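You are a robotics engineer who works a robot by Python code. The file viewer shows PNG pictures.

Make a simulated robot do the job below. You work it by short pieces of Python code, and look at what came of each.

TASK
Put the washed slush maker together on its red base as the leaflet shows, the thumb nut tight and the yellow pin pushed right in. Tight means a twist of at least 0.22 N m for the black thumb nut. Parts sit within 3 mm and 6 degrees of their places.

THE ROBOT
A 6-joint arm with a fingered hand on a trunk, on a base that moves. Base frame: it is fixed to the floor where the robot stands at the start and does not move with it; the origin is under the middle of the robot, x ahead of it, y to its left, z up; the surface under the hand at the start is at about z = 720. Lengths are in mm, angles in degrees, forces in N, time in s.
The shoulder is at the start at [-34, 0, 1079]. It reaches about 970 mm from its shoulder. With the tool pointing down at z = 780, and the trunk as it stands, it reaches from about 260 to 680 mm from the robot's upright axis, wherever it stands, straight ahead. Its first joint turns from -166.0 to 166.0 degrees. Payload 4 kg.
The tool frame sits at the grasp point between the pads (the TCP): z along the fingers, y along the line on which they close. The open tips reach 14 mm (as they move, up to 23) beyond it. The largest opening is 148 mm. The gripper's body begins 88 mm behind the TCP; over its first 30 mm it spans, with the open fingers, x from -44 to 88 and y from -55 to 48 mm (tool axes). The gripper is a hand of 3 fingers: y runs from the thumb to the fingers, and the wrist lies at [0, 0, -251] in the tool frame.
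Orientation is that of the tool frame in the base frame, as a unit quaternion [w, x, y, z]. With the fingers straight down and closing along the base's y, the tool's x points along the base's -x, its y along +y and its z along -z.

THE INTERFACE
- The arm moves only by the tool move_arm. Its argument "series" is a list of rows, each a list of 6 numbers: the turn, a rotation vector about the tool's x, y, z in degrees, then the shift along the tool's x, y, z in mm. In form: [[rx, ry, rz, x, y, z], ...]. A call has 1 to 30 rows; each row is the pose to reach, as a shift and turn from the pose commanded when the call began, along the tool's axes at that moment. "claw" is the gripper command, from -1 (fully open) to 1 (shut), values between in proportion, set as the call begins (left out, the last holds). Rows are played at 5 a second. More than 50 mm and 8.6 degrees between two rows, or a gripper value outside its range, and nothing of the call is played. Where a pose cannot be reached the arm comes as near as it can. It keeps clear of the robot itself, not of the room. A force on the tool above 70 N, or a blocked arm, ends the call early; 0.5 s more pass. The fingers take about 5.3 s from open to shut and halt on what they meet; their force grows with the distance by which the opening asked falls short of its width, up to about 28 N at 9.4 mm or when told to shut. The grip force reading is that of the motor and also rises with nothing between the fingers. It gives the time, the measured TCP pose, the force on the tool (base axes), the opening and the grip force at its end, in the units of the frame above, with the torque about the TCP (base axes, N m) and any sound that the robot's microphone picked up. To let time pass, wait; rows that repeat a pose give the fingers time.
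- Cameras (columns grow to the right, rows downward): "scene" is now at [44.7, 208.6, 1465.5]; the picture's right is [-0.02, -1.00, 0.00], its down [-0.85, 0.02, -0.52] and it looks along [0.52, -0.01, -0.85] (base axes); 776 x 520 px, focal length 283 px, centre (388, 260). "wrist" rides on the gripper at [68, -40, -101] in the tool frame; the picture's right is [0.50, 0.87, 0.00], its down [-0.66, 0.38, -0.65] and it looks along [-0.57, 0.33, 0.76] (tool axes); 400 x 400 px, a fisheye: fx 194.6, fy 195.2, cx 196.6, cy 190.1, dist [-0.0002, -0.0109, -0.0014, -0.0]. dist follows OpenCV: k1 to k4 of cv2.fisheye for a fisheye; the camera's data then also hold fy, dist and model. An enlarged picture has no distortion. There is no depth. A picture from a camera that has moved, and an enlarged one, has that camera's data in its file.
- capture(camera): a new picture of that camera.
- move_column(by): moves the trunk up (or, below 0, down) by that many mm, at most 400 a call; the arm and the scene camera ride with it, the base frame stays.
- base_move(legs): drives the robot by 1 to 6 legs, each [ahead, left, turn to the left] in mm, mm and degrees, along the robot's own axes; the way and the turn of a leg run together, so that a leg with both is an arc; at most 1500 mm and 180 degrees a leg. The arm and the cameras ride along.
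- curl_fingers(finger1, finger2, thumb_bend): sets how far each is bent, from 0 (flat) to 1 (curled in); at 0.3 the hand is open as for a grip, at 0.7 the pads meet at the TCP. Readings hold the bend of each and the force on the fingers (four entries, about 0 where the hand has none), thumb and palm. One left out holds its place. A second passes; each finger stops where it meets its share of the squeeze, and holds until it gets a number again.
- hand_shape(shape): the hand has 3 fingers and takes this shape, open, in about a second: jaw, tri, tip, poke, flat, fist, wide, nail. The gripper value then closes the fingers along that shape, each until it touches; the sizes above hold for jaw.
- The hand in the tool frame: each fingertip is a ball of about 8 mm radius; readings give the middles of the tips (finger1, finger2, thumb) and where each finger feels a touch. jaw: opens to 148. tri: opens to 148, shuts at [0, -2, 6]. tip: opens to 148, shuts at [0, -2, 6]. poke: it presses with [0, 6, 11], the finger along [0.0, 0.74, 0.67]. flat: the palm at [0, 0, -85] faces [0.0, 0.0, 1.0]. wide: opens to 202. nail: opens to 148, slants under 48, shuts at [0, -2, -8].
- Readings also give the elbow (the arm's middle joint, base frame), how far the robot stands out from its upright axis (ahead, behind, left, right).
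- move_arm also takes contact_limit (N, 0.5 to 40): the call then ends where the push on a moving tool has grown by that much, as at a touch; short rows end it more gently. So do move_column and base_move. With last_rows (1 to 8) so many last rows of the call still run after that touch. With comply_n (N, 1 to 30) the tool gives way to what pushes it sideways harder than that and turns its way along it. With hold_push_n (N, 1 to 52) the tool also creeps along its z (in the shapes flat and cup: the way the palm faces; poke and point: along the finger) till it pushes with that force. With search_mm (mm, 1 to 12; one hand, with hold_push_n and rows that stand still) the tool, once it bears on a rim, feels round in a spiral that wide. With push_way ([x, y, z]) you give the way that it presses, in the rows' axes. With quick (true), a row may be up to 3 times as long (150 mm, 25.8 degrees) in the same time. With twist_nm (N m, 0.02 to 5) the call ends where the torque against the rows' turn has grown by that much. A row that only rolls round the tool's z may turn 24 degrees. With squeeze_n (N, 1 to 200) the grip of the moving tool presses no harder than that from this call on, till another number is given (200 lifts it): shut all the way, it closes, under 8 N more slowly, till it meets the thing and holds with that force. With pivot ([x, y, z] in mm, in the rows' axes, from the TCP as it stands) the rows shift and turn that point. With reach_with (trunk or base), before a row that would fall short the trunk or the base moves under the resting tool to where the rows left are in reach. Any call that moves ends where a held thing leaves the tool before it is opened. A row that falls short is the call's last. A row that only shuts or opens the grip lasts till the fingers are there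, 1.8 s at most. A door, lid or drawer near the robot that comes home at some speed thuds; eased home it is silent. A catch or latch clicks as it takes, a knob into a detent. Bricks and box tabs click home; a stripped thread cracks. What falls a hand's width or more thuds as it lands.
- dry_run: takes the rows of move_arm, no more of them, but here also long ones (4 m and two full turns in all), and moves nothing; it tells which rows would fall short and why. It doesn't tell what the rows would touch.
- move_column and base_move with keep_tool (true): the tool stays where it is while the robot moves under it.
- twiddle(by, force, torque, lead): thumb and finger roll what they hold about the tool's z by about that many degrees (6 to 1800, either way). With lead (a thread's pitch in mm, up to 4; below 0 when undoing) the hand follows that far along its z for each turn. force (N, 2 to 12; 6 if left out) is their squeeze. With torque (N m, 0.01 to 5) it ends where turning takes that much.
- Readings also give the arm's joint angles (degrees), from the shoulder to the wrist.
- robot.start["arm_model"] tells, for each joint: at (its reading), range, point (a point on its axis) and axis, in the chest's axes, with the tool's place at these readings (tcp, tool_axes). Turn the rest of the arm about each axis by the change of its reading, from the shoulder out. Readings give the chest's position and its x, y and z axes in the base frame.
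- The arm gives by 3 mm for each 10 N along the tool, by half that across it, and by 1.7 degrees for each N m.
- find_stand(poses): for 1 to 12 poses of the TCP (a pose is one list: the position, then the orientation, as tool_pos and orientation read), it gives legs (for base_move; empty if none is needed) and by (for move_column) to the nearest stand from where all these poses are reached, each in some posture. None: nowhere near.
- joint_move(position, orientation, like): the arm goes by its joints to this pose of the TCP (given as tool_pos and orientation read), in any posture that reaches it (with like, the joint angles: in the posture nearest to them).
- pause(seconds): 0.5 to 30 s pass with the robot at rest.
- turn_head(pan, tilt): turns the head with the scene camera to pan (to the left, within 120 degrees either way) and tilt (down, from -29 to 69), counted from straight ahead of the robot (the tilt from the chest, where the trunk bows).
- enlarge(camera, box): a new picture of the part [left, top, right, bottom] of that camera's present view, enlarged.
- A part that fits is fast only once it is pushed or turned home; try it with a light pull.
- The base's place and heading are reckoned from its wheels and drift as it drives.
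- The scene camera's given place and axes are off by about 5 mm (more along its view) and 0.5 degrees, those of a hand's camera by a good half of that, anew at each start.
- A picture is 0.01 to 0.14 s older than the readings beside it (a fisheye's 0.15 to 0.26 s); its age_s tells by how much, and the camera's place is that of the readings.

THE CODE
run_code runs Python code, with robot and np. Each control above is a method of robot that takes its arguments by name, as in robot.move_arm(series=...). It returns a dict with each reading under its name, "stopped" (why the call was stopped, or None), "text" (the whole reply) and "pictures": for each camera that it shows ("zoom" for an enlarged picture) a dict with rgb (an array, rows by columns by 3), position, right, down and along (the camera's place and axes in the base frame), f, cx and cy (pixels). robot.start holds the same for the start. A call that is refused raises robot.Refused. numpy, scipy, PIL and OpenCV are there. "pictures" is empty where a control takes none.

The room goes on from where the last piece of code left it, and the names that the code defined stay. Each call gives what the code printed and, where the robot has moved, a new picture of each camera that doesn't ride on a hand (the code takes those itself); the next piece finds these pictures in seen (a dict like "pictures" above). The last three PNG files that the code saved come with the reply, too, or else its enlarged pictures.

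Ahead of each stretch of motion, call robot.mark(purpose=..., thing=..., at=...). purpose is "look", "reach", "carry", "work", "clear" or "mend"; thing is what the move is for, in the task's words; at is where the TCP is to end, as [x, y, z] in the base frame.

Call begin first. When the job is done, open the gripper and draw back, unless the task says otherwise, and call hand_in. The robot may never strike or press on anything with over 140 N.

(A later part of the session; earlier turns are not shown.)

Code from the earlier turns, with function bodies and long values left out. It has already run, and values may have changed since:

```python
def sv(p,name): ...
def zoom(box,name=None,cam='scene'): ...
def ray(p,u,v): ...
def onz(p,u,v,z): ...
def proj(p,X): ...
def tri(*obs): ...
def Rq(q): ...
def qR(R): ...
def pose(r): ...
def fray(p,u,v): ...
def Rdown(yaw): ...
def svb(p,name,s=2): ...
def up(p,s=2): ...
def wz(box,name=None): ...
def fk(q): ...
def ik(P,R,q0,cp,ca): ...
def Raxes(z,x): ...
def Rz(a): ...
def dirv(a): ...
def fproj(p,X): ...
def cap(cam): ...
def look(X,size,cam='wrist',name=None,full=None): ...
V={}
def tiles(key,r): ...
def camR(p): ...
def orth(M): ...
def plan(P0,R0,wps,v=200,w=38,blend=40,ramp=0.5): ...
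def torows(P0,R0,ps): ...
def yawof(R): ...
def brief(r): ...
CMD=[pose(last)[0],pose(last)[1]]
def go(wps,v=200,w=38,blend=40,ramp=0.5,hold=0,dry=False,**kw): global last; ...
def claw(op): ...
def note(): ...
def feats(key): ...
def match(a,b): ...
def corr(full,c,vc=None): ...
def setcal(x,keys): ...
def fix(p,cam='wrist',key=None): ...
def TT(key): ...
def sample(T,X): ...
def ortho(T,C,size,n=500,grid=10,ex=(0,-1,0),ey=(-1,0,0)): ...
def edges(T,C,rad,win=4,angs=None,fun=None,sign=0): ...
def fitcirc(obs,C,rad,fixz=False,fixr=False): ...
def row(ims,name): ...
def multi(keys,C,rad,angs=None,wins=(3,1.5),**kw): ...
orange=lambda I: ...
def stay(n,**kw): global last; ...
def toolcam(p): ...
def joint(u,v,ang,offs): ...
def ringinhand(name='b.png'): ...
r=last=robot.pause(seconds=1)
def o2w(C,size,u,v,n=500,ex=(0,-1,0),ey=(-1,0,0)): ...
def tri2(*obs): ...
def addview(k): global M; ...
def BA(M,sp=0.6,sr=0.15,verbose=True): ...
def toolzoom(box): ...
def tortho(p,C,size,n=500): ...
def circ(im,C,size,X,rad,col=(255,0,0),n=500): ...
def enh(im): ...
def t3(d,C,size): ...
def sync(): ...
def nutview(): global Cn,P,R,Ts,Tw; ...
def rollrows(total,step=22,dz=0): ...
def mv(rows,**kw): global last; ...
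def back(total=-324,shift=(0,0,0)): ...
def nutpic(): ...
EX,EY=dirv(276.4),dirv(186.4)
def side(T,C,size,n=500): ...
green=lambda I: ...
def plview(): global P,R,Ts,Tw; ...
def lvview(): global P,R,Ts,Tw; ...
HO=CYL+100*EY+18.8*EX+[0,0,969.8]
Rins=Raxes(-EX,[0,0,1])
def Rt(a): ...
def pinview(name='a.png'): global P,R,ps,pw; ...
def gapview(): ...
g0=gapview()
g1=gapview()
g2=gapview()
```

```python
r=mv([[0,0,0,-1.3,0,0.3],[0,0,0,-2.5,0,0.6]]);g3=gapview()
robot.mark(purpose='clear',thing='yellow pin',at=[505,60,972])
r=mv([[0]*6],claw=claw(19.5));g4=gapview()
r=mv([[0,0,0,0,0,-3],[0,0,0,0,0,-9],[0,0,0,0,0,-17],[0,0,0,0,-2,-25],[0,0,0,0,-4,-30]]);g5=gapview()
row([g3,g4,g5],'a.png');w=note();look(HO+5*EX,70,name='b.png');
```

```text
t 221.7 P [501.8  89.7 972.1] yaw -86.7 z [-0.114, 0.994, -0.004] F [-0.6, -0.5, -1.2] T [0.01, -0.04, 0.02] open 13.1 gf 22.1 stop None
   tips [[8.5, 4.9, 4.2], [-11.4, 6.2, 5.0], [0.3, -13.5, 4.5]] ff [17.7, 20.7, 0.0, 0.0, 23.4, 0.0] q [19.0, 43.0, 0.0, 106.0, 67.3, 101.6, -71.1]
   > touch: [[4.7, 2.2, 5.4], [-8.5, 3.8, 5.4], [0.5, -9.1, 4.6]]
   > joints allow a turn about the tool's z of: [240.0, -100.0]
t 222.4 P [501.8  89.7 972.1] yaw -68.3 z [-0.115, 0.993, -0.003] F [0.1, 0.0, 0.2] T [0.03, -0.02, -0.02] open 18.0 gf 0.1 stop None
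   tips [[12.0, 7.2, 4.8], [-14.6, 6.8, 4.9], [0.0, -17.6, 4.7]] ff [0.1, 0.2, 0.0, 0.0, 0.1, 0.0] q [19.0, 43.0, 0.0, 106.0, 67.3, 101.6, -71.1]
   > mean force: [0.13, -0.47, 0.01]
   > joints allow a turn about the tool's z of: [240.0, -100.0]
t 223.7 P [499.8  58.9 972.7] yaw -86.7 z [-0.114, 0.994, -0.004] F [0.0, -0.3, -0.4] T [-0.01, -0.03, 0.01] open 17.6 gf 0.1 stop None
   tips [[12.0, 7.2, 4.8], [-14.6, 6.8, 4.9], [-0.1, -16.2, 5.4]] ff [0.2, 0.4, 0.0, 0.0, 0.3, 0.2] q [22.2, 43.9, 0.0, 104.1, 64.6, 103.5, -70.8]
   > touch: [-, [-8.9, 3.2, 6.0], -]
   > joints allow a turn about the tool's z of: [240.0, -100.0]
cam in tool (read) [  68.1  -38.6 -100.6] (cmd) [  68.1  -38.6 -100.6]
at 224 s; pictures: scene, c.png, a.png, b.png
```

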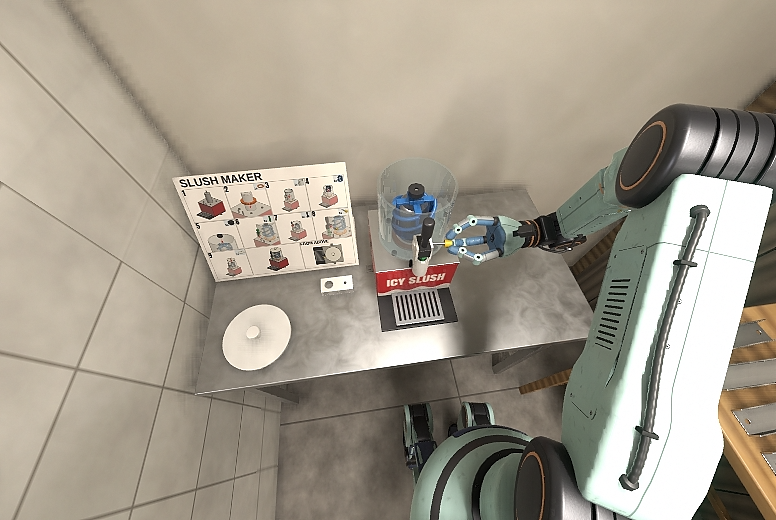

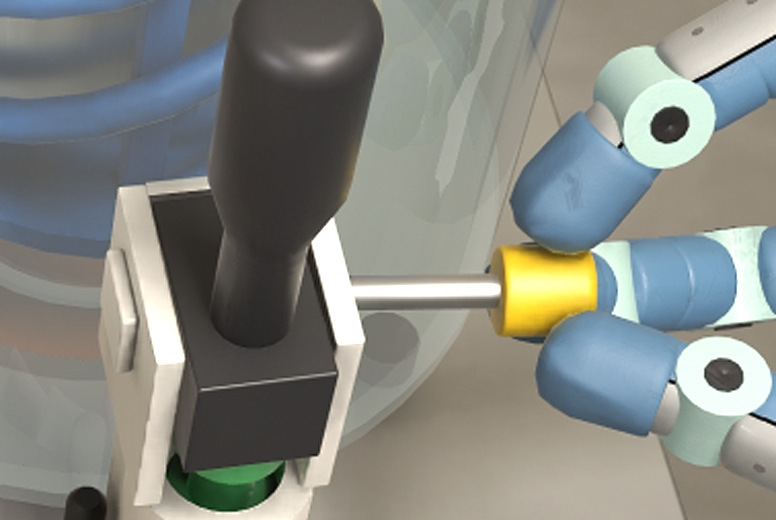

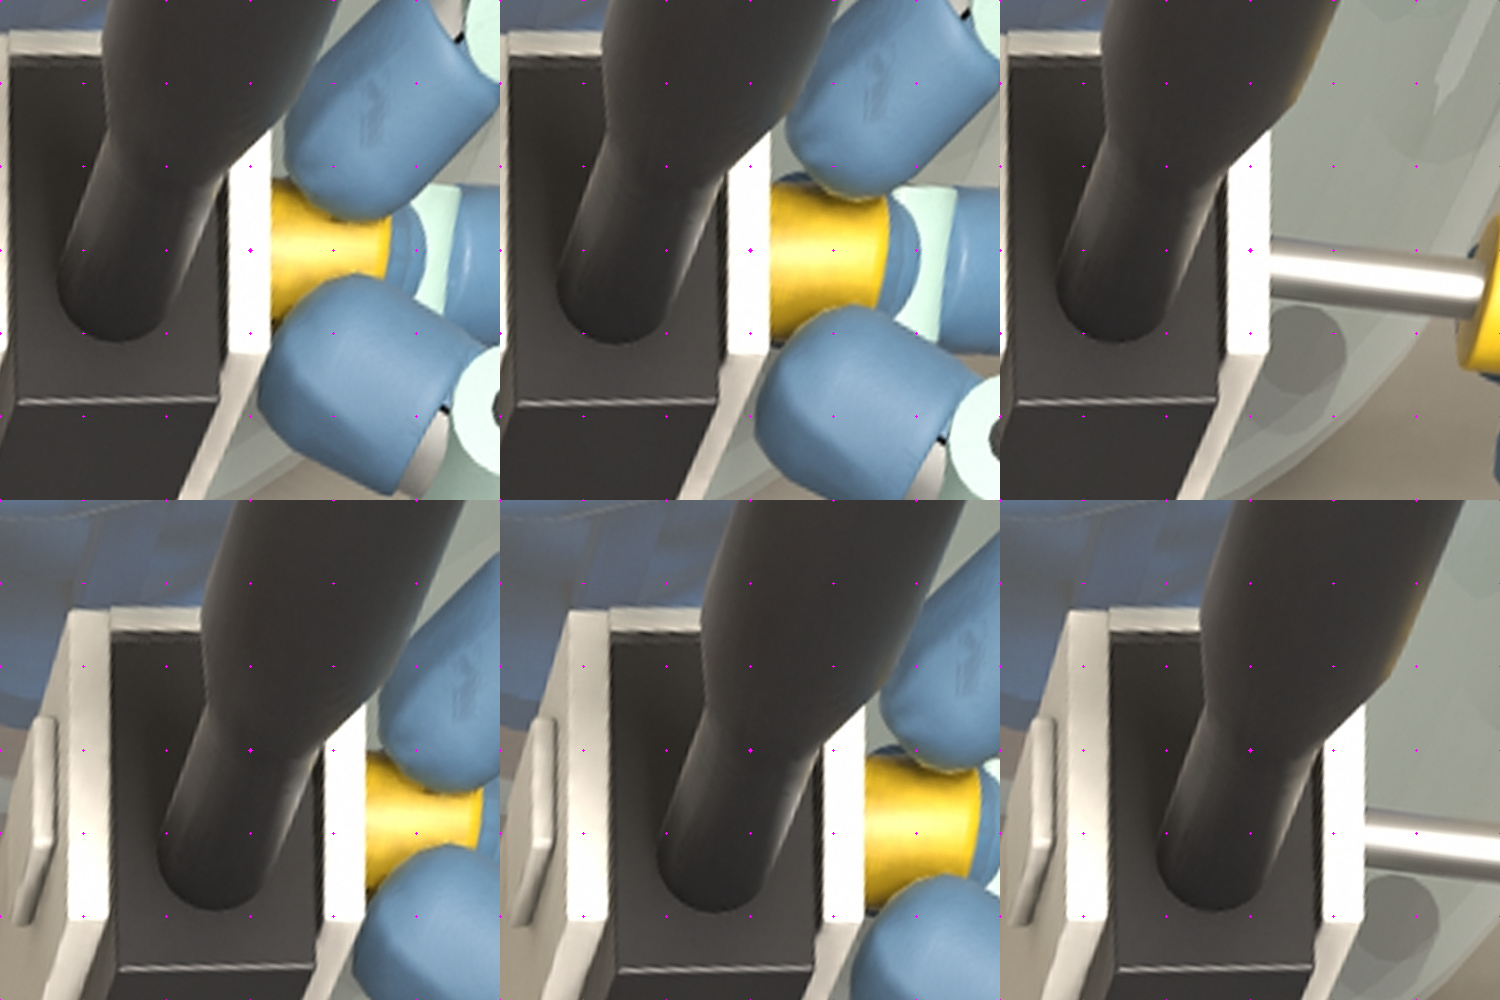

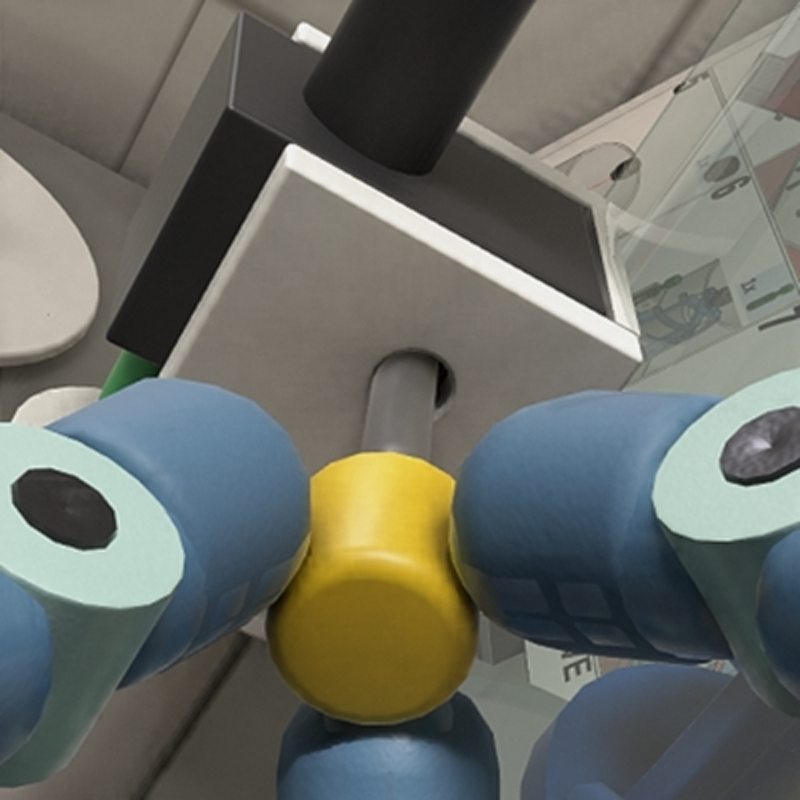

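```python
robot.mark(purpose='mend',thing='yellow pin',at=[502,88,972])
r=mv([[0,0,0,-0.3,2,2],[0,0,0,-0.7,3.5,6],[0,0,0,-0.7,4,11],[0,0,0,-0.7,4,16],[0,0,0,-0.7,4,21],[0,0,0,-0.7,4,25]],contact_limit=3)
g6=gapview();row([g4,g6],'a.png');w=note();look(HO+5*EX,70,name='b.png');
```

```text
t 225.3 P [502.6  85.2 970.7] yaw -105.1 z [-0.117, 0.993, -0.003] F [-1.0, -0.6, 0.4] T [0.02, -0.02, -0.02] open 17.6 gf 0.0 stop None
   tips [[12.0, 7.2, 4.8], [-14.6, 6.8, 4.9], [-0.1, -16.2, 5.4]] ff [0.3, 0.2, 0.1, 0.1, 0.3, 0.1] q [19.6, 43.2, 0.0, 105.7, 66.8, 101.9, -71.1]
   > joints allow a turn about the tool's z of: [240.0, -100.0]
cam in tool (read) [  69.8  -41.2 -101.5] (cmd) [  69.8  -41.2 -101.5]
at 225 s; pictures: scene, c.png, a.png, b.png
```

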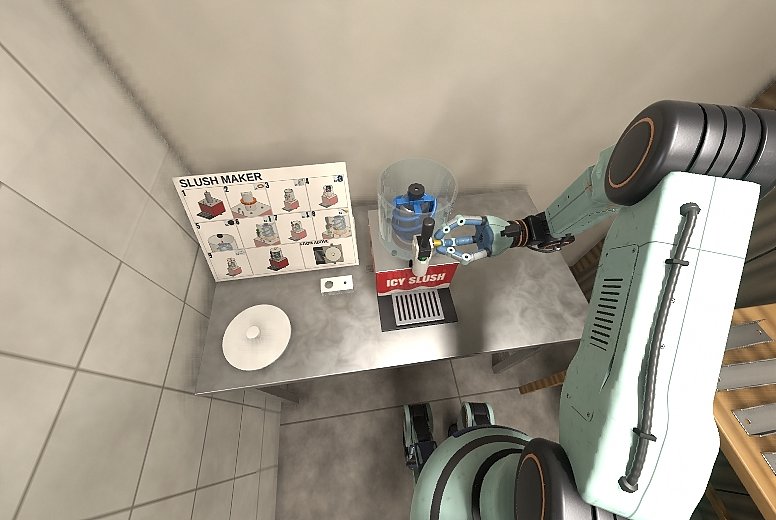

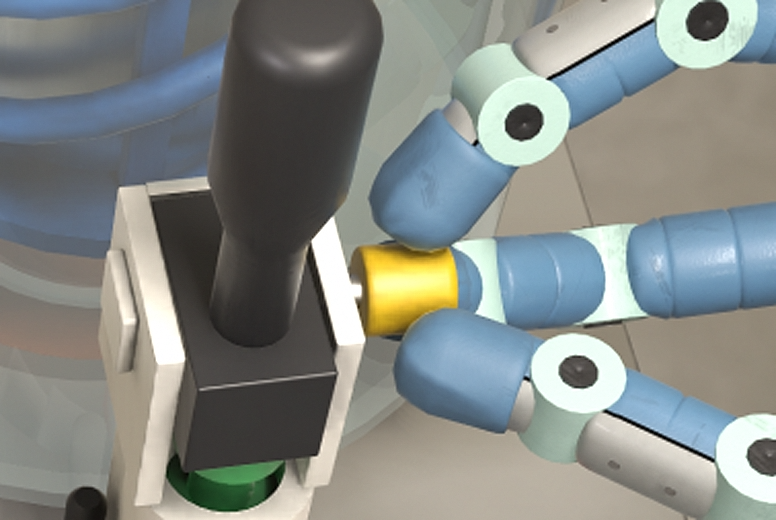

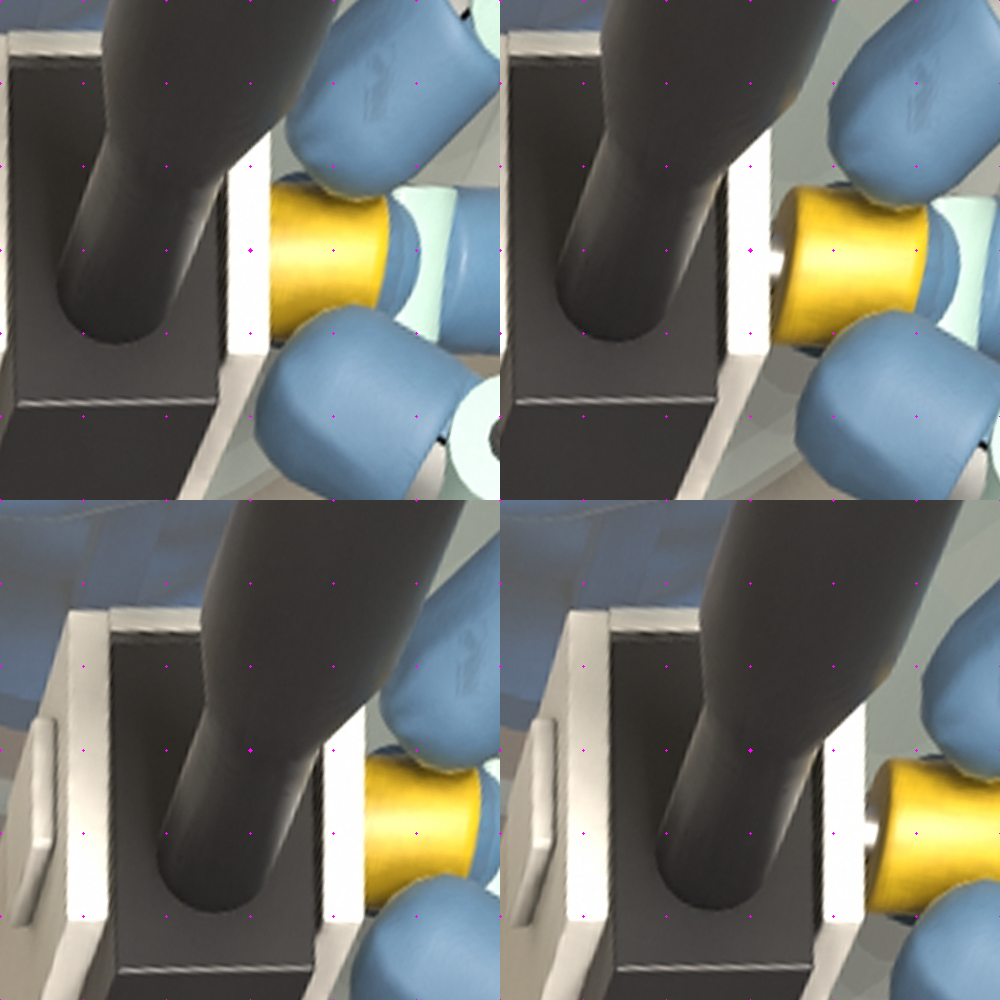

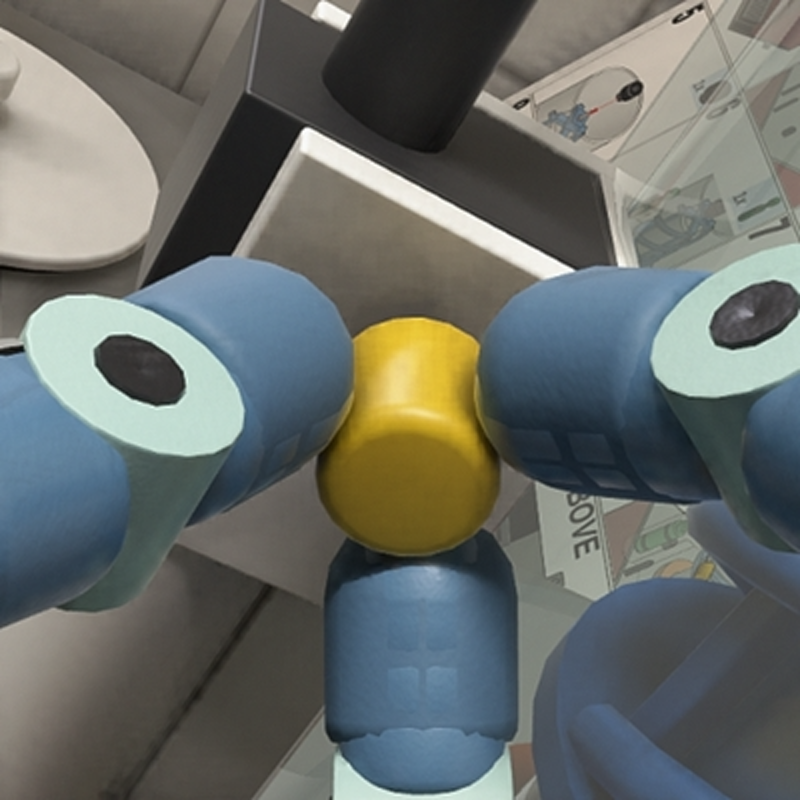

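```python
import inspect
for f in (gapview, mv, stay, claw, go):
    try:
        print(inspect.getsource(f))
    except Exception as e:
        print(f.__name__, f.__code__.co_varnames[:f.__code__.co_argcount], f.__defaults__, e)
print(last['text'])
g=gapview()
print(type(g))
```

```text
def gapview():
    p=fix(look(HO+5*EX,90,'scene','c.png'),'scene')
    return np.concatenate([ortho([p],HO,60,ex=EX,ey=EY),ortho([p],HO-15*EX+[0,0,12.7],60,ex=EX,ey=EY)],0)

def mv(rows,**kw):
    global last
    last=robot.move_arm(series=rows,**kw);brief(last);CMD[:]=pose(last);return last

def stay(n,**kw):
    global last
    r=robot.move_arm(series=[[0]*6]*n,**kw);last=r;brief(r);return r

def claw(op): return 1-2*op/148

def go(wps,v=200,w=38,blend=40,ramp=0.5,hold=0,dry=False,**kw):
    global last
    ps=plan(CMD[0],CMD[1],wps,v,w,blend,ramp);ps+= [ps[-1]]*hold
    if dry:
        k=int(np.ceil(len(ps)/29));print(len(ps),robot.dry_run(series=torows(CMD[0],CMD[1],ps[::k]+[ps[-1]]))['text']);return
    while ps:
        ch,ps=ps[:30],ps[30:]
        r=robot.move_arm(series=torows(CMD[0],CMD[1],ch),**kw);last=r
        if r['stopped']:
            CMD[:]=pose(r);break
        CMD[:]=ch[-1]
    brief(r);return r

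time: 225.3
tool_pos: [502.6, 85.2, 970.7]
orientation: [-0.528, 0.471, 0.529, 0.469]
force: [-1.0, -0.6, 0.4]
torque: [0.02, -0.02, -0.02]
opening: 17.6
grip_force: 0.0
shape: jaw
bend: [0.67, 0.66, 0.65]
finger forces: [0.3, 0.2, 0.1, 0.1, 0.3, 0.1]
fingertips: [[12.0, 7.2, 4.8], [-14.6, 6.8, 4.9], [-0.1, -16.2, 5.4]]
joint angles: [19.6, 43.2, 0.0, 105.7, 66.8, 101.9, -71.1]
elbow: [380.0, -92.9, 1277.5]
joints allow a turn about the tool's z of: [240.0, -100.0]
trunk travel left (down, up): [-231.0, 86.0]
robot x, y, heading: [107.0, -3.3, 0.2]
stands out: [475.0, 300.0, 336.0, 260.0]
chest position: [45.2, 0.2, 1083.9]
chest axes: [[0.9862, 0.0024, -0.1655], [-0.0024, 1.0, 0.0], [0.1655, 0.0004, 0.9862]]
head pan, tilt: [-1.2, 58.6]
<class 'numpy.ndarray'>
at 225 s; pictures: c.png
```

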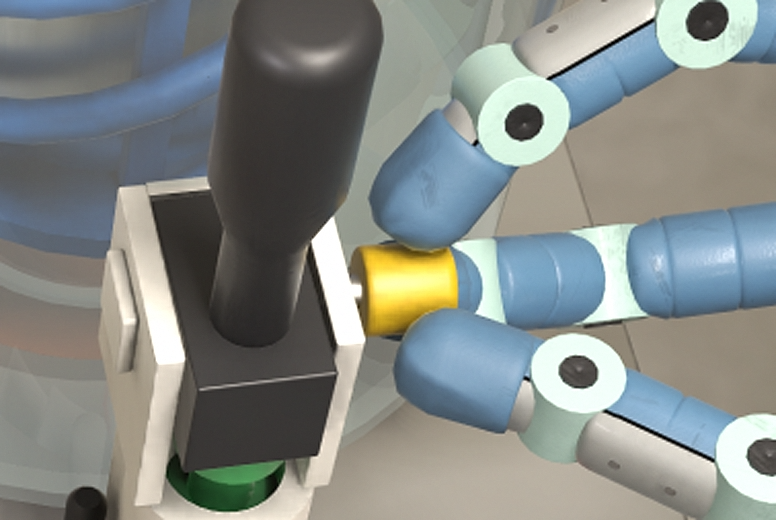

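```python
robot.mark(purpose='mend',thing='yellow pin',at=[502.1,89.9,970.7])
r=mv([[0,0,0,0,0,1.6],[0,0,0,0,0,3.2],[0,0,0,0,0,4.7],[0,0,0,0,0,4.7]])
gA=gapview()
row([g4,g,gA],'a.png')
print(r['text'])
```

```text
t 226.4 P [501.9  88.9 972.3] yaw -86.7 z [-0.116, 0.993, -0.004] F [0.6, -0.9, 0.8] T [0.01, -0.03, 0.01] open 17.6 gf 0.0 stop None
   tips [[12.0, 7.2, 4.8], [-14.6, 6.8, 4.9], [-0.1, -16.2, 5.4]] ff [0.1, 0.2, 0.0, 0.0, 0.1, 0.0] q [19.1, 43.0, 0.0, 106.2, 67.2, 101.6, -71.3]
   > touch: [-, [-8.1, 2.2, 5.8], -]
   > joints allow a turn about the tool's z of: [240.0, -100.0]
time: 226.4
tool_pos: [501.9, 88.9, 972.3]
orientation: [-0.527, 0.471, 0.529, 0.469]
force: [0.6, -0.9, 0.8]
torque: [0.01, -0.03, 0.01]
opening: 17.6
grip_force: 0.0
shape: jaw
bend: [0.67, 0.66, 0.65]
finger forces: [0.1, 0.2, 0.0, 0.0, 0.1, 0.0]
fingertips: [[12.0, 7.2, 4.8], [-14.6, 6.8, 4.9], [-0.1, -16.2, 5.4]]
touch: [-, [-8.1, 2.2, 5.8], -]
joint angles: [19.1, 43.0, 0.0, 106.2, 67.2, 101.6, -71.3]
elbow: [380.3, -90.6, 1280.8]
joints allow a turn about the tool's z of: [240.0, -100.0]
trunk travel left (down, up): [-231.0, 86.0]
robot x, y, heading: [107.0, -3.3, 0.2]
stands out: [474.0, 300.0, 336.0, 260.0]
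chest position: [45.3, 0.2, 1083.9]
chest axes: [[0.9862, 0.0024, -0.1655], [-0.0024, 1.0, 0.0], [0.1655, 0.0004, 0.9862]]
head pan, tilt: [-1.2, 58.6]
at 226 s; pictures: scene, c.png, a.png
```

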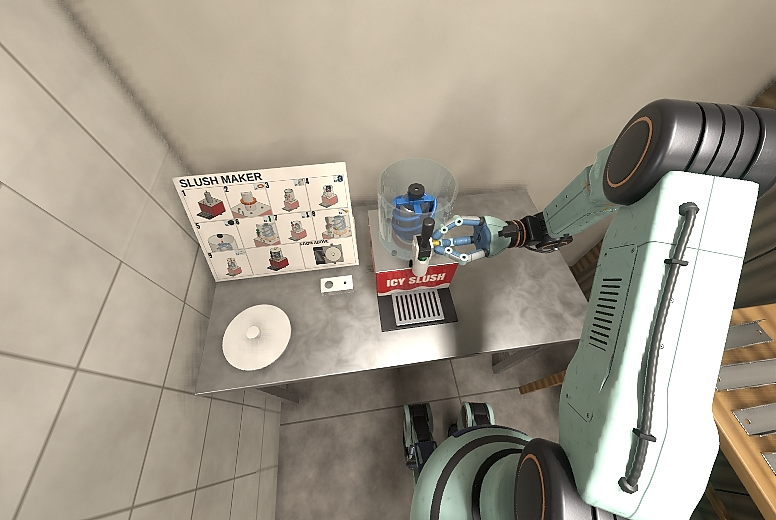

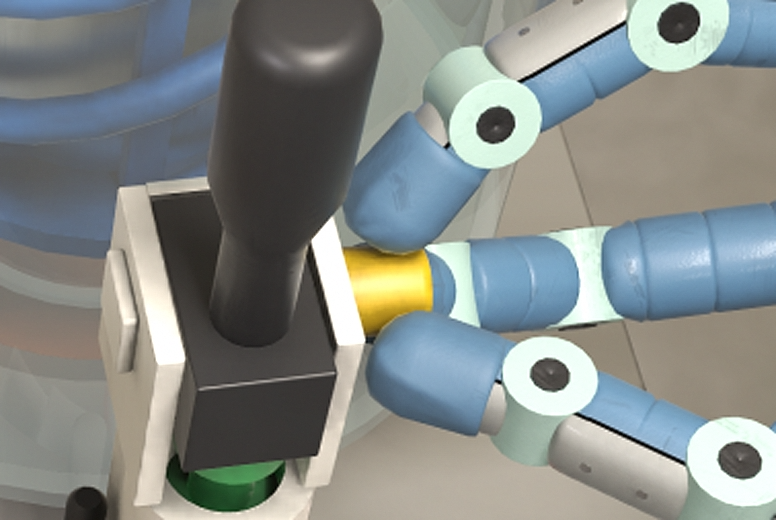

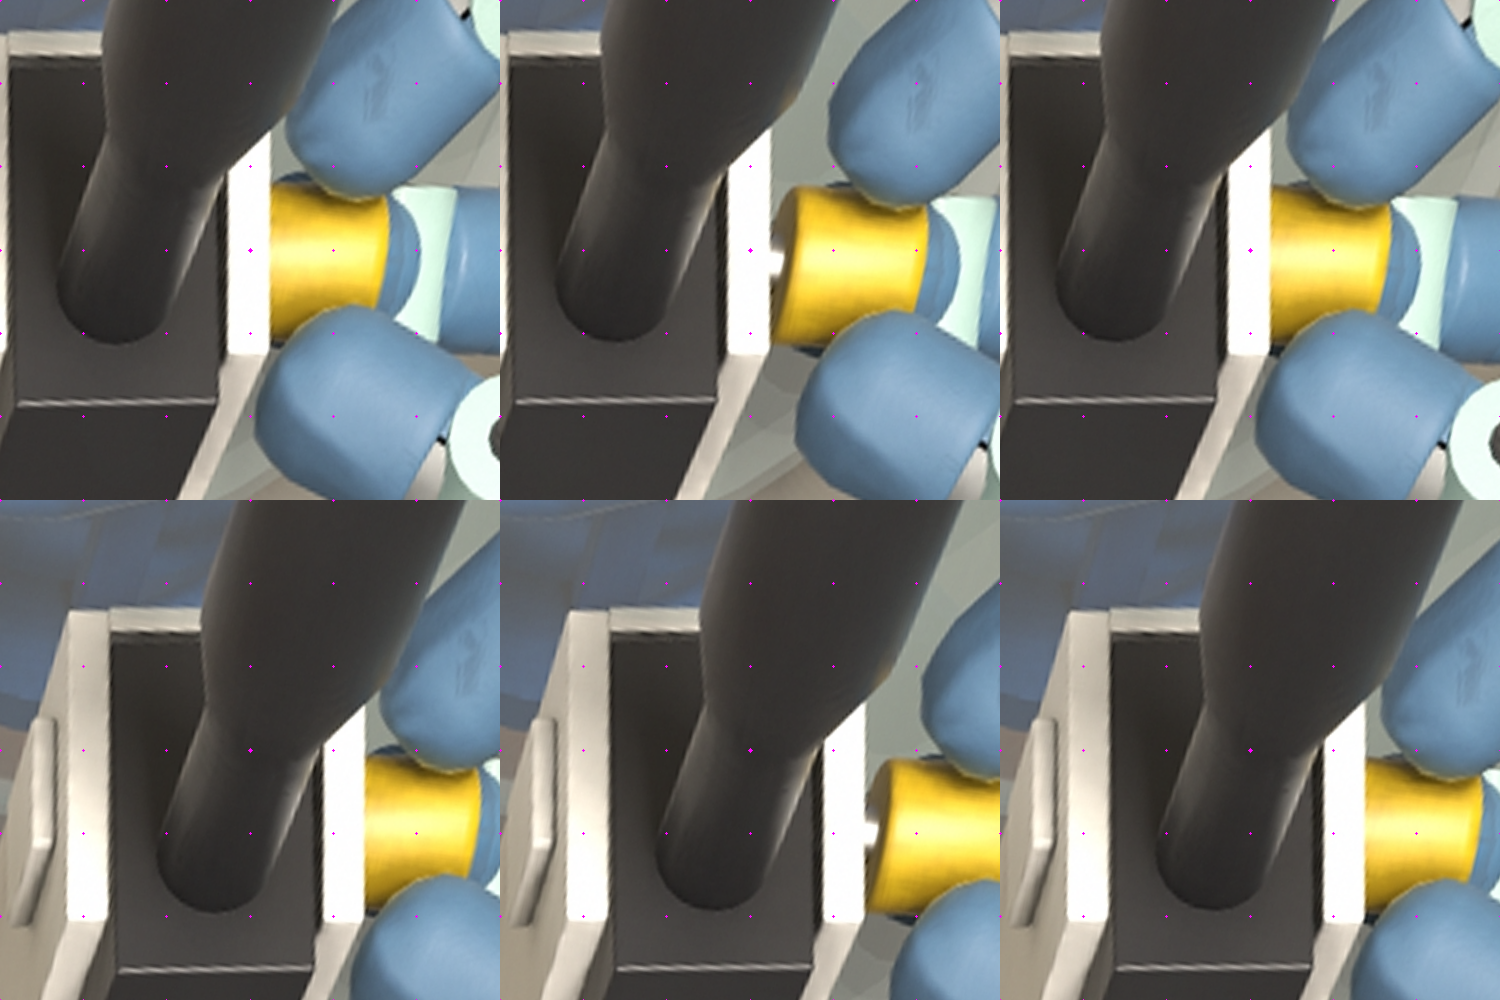

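```python
robot.mark(purpose='clear',thing='yellow pin',at=list(map(float,HO+92*EX+15*EY)))
r=mv([[0,0,0,-0.2,-0.3,0],[0,0,0,-0.6,-0.8,0],[0,0,0,-1.1,-1.4,0],[0,0,0,-1.1,-1.4,0]],claw=claw(25))
gB=gapview()
row([gA,gB],'a.png')
```

```text
t 227.7 P [499.5  89.5 970.3] yaw -86.8 z [-0.112, 0.994, -0.004] F [0.0, 0.7, -0.1] T [0.02, 0.0, 0.02] open 26.0 gf 0.1 stop None
   tips [[18.5, 10.1, 6.0], [-16.4, 9.3, 5.2], [0.4, -20.0, 4.7]] ff [0.0, 0.0, 0.1, 0.1, 0.0, 0.0] q [19.1, 43.1, 0.0, 106.3, 67.2, 101.5, -71.5]
   > joints allow a turn about the tool's z of: [240.0, -100.0]
at 228 s; pictures: scene, c.png, a.png
```

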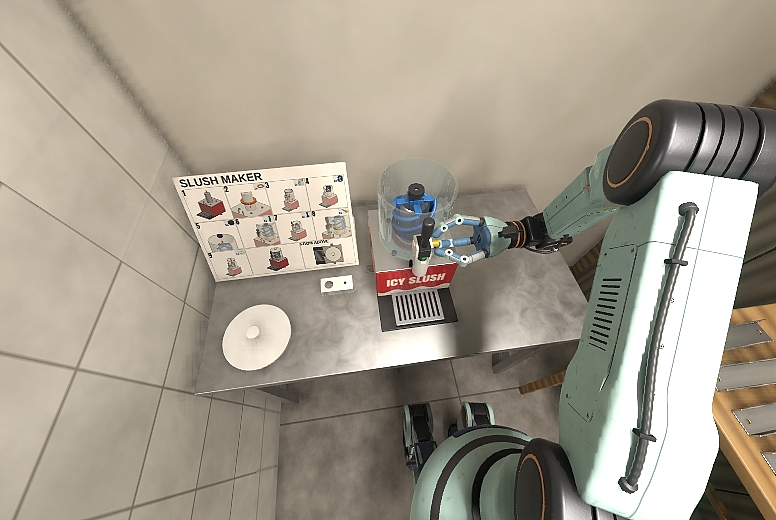

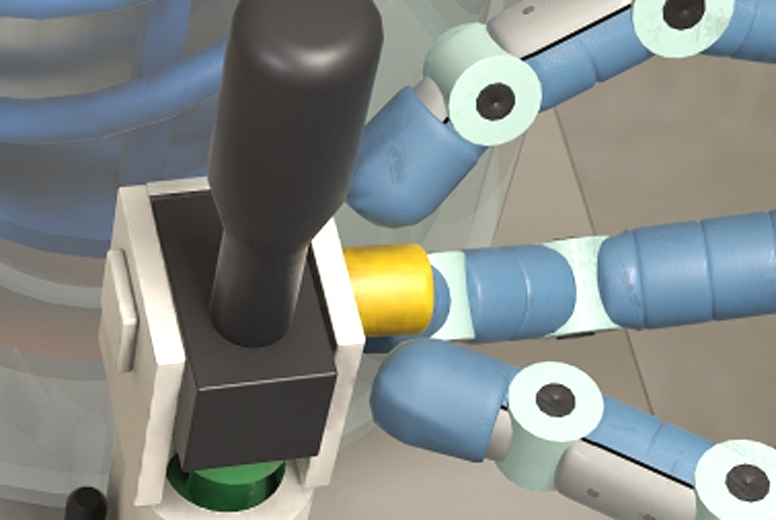

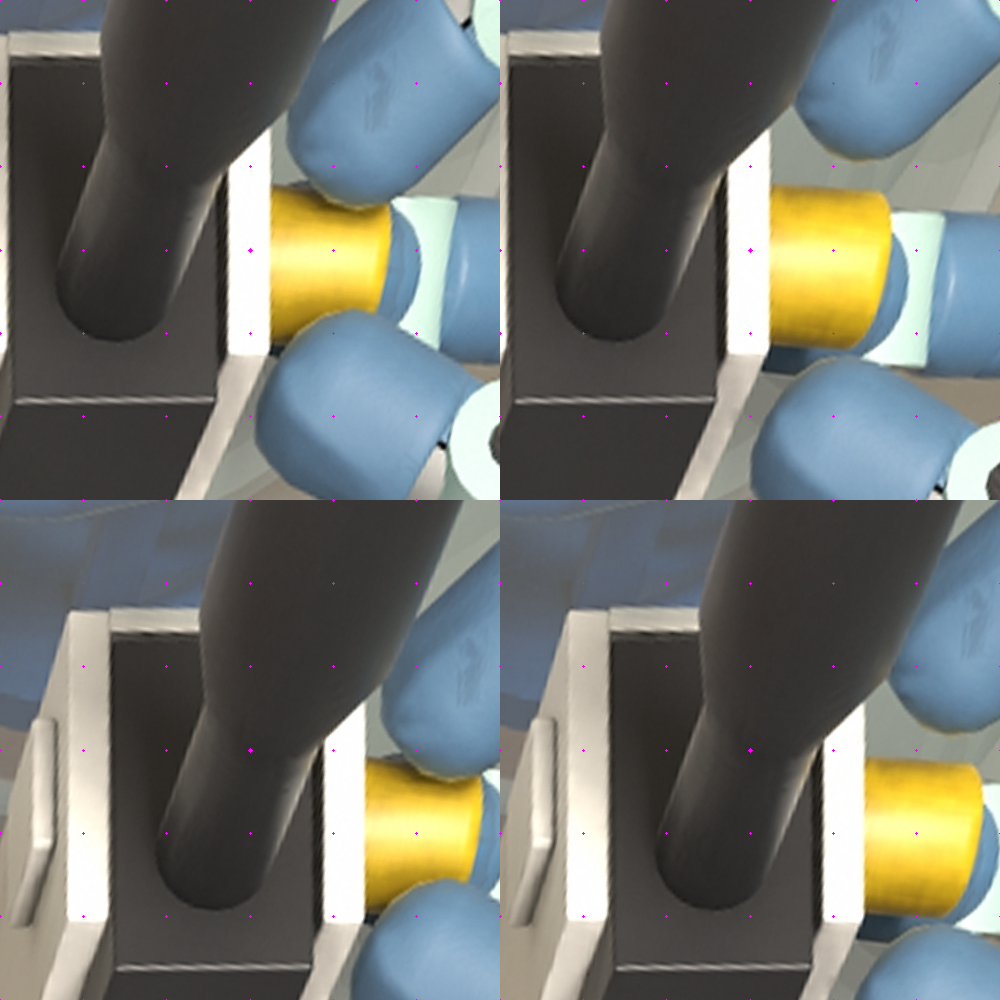

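```python
LID=np.array([385,553,740.])
pl=fix(look(LID,240,'scene','l1.png'),'scene')
pk=fix(look(LID+[0,0,10],90,'scene','l2.png'),'scene')
print(pl['position'])
```

```text
[ 152.7  207.7 1467.5]
at 228 s; pictures: l1.png, l2.png
```

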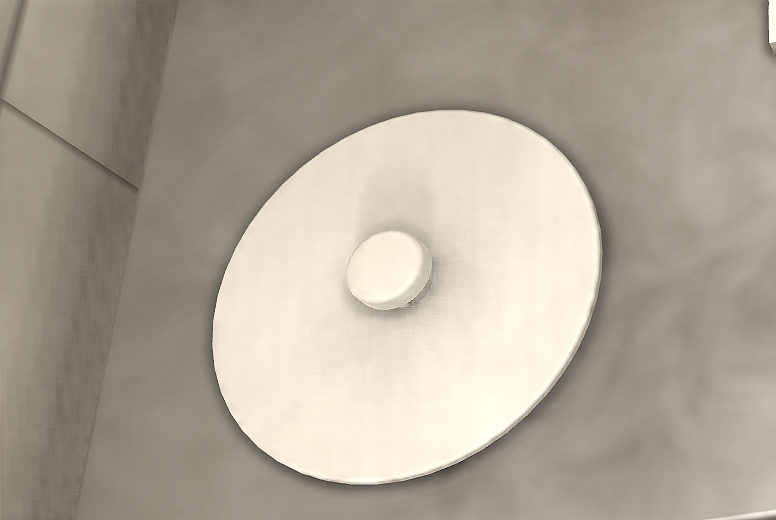

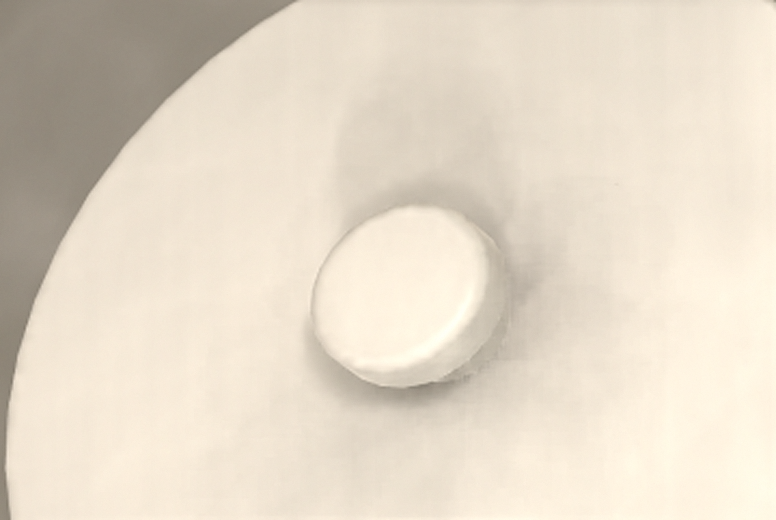

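```python
C=np.array([385,553,732.])
ims=[ortho([pl],C,240)]
sd=[side([pk],np.array([385,553,745.]),100)]
for k in V:
    T=TT(k);print(k,V[k]['cam'],T[0]['position'])
for k in ['w2','w3']:
    ims.append(ortho(TT(k),C,240));sd.append(side(TT(k),np.array([385,553,745.]),100))
row([np.concatenate([a,b],0) for a,b in zip(ims,sd)],'a.png')
```

```text
w1 wrist [ 457.3  -92.1 1197.6]
s1 scene [ 151.8  207.7 1467.7]
w2 wrist [ 375.2  158.1 1131.7]
w3 wrist [313.2 389.4 931.4]
w4 wrist [316.  390.7 837.2]
w5 wrist [ 528.8  173.  1123. ]
w6 wrist [ 528.9  174.5 1164.8]
w7 wrist [ 476.7 -115.2 1027.4]
w8 wrist [ 532.8   88.3 1280.6]
w9 wrist [ 532.8   86.9 1120.5]
s9 scene [ 153.   207.9 1467.5]
s10 scene [ 152.6  207.6 1467.5]
w11 wrist [ 553.5  235.9 1193.2]
s11 scene [ 152.7  207.6 1467.6]
s12 scene [ 152.4  207.7 1467.6]
at 228 s; pictures: a.png
```

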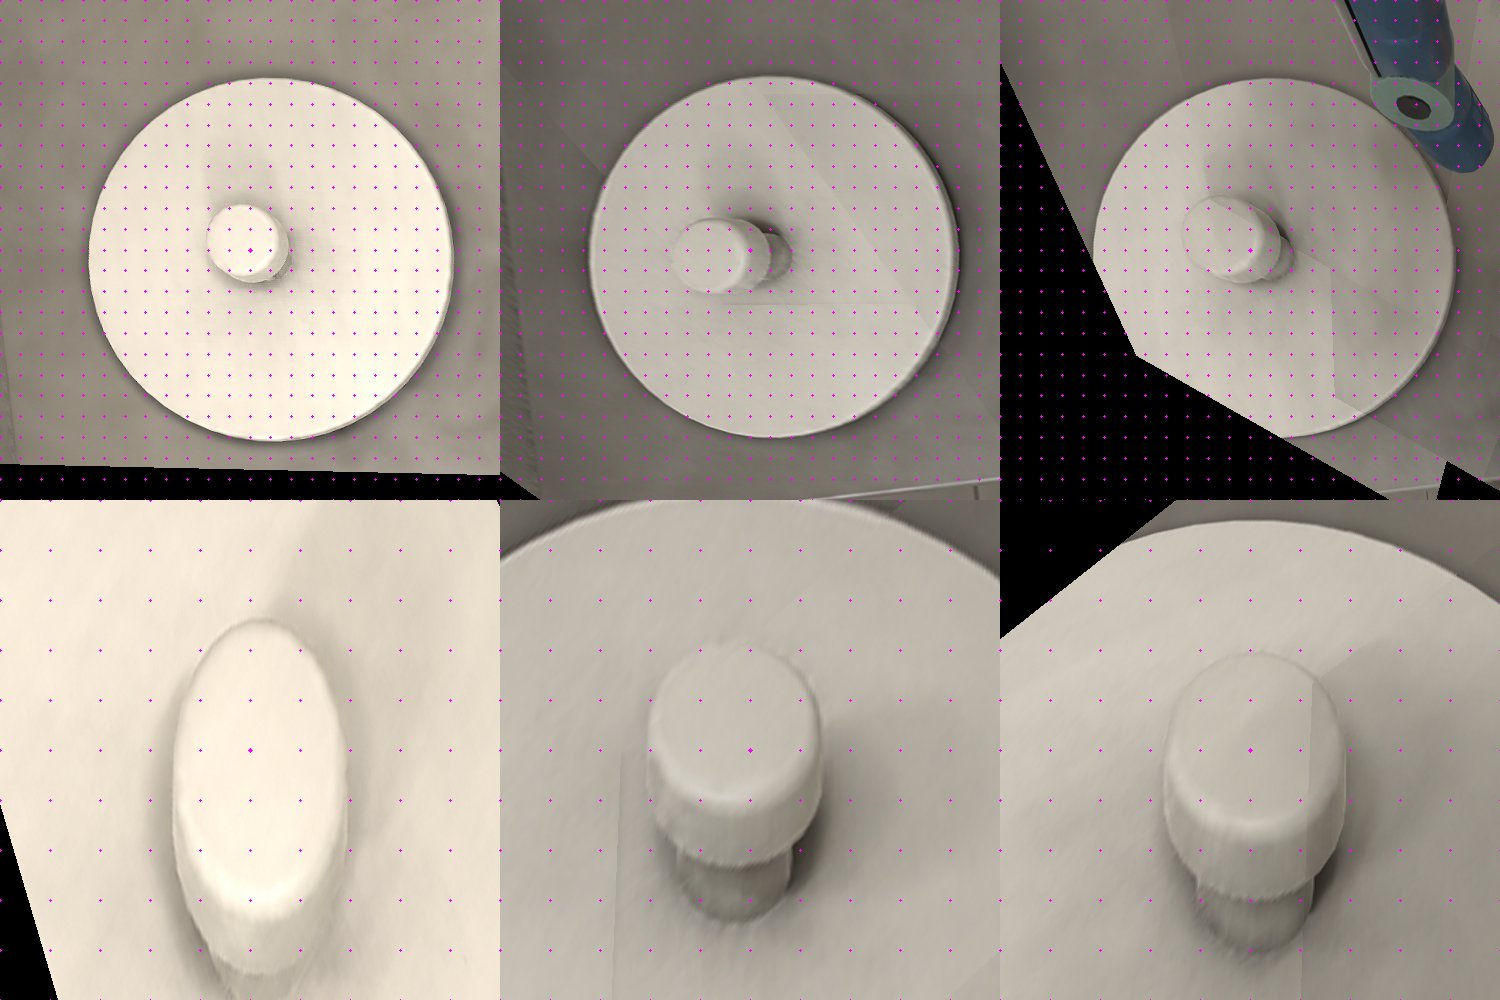

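```python
P0,R0=CMD
Pb=P0-R0[:,2]*50
robot.mark(purpose='clear',thing='yellow pin',at=list(map(float,Pb)))
r=go([(Pb,None)],v=60)
gC=gapview()
row([gB,gC],'a.png')
print(HO+92*EX+15*EY)
```

```text
t 229.5 P [505.5  39.8 971.3] yaw -86.7 z [-0.116, 0.993, -0.004] F [-0.4, -0.4, 0.4] T [-0.04, -0.01, -0.02] open 26.5 gf 0.1 stop None
   tips [[18.5, 10.1, 6.0], [-16.4, 9.3, 5.2], [-0.2, -20.6, 4.7]] ff [0.0, 0.0, 0.1, 0.0, 0.1, 0.0] q [24.1, 45.2, 0.0, 101.2, 63.3, 105.2, -69.8]
   > joints allow a turn about the tool's z of: [240.0, -100.0]
[495.1  12.3 969.8]
at 229 s; pictures: scene, c.png, a.png
```

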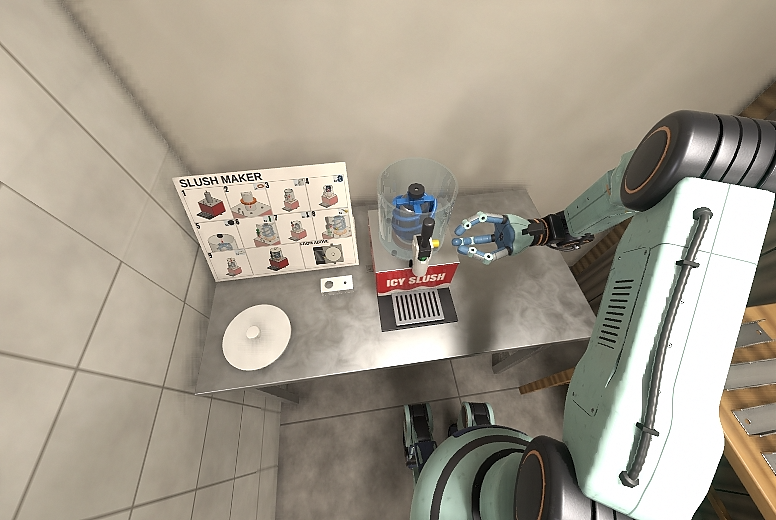

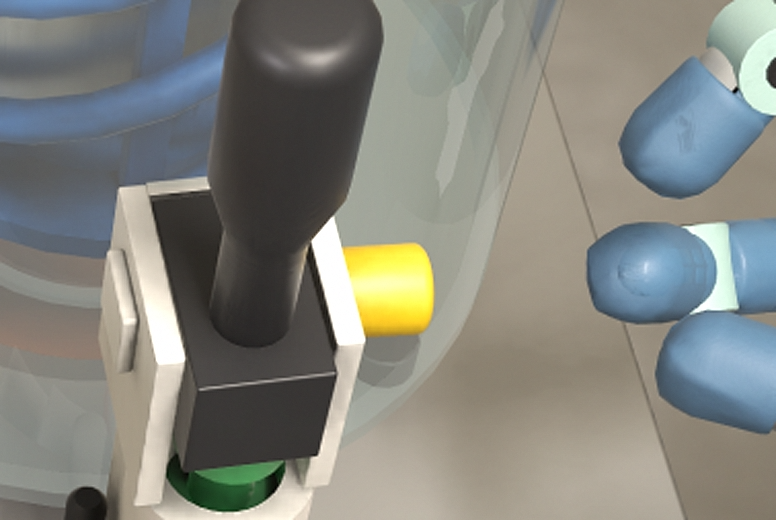

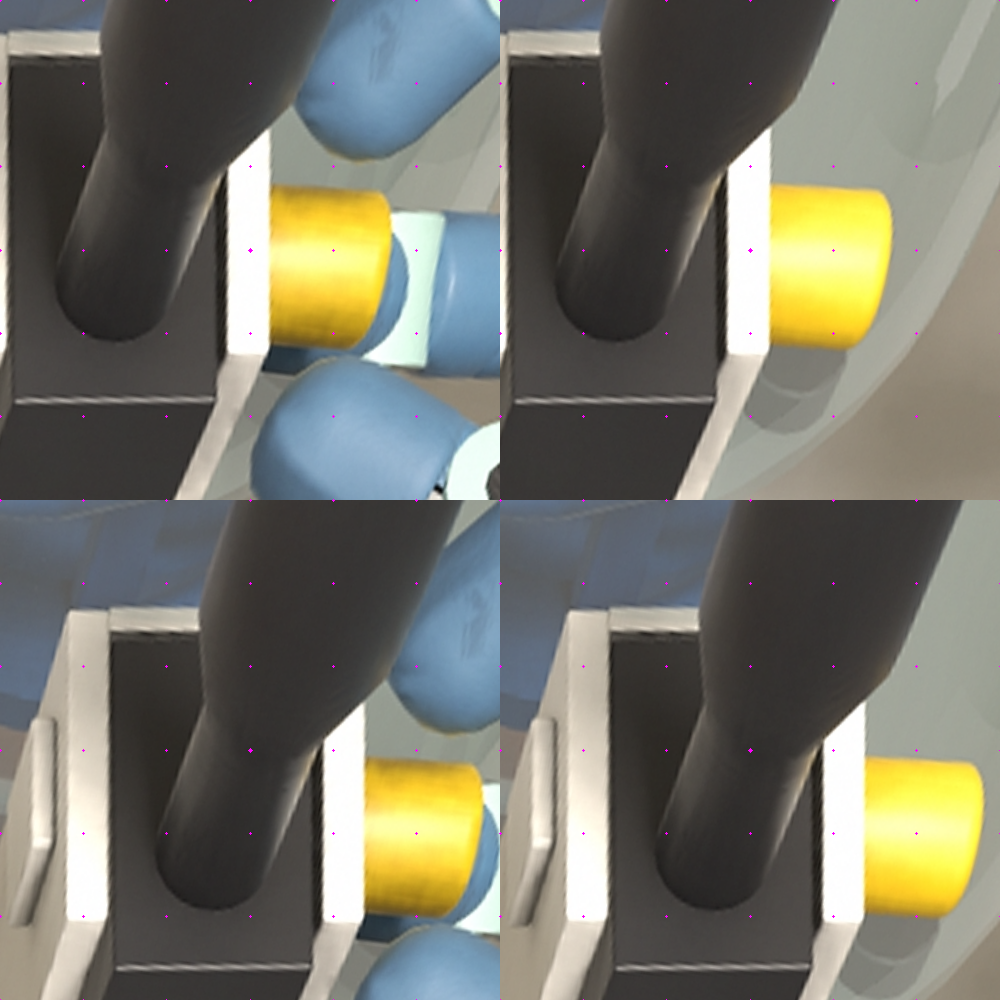

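```python
pw=cap('wrist')
q1=look(HO+5*EX,70,'wrist','a.png',full=pw)
z=zoom([215,205,360,280],None,'scene');sv(z,'b.png')
sv(pw,'c.png')
```

```text
at 229 s; pictures: a.png, b.png, c.png
```

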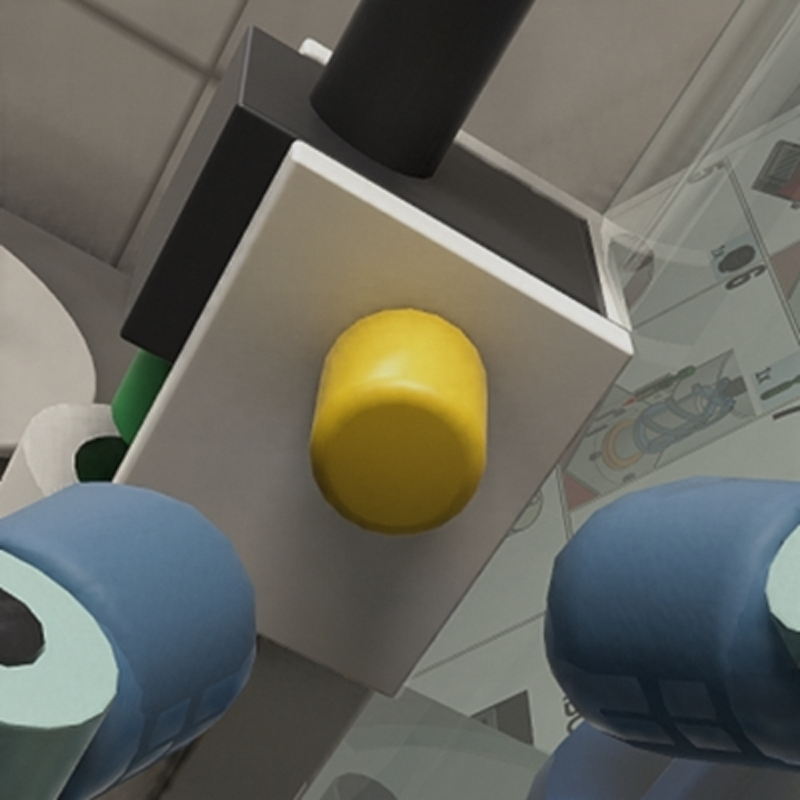

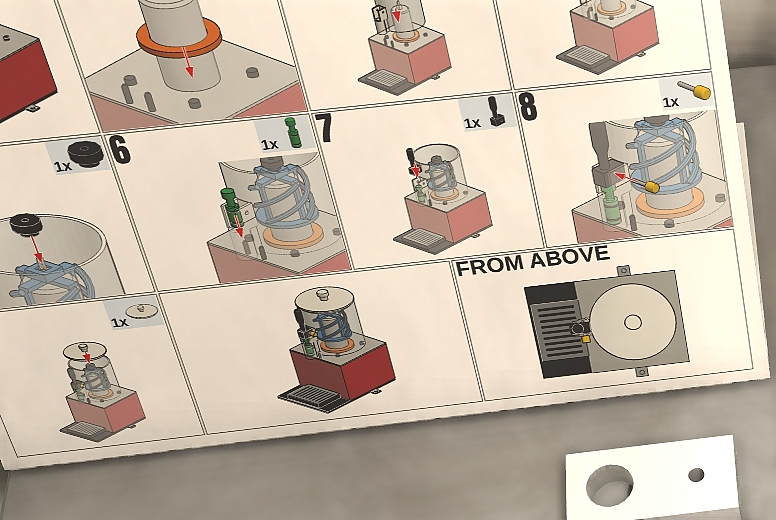

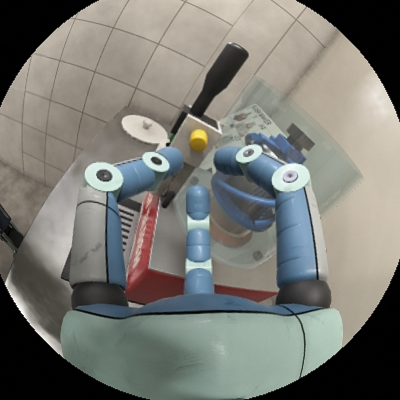

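```python
RC=np.array([597,135.2,1049.])
prim=fix(look(RC,200,'scene','b.png'),'scene')
im=ortho([prim],RC,200,n=900)
circ(im,RC,200,RC,85,n=900);circ(im,RC,200,RC,80.5,col=(0,255,0),n=900)
qs=fix(look(RC,260,'wrist',None,full=pw),'wrist')
im2=ortho([qs],RC,200,n=900,ex=-EY,ey=(0,0,-1))
print(qs['position'])
row([im,im2],'a.png')
LID=np.array([381.2,542.7,732.])
RL=Rdown(-70)
wp=[(HO+86*EX+22*EY,Rins),(np.array([418,20,990.]),Rt(78)),(np.array([382,135,1000.]),Rt(52)),(np.array([385,300,950.]),Rt(24)),(np.array([381.2,520,850.]),RL),(np.array([381.2,542.7,800.]),RL)]
go(wp,dry=True)
```

```text
[ 475.6  -66.1 1037.8]
21 every row is in reach
fingertips at the last pose, as now bent (base frame): [[384.0, 563.0, 794.0], [396.0, 530.0, 795.0], [361.0, 535.0, 795.0]]
at 229 s; pictures: scene, b.png, a.png
```

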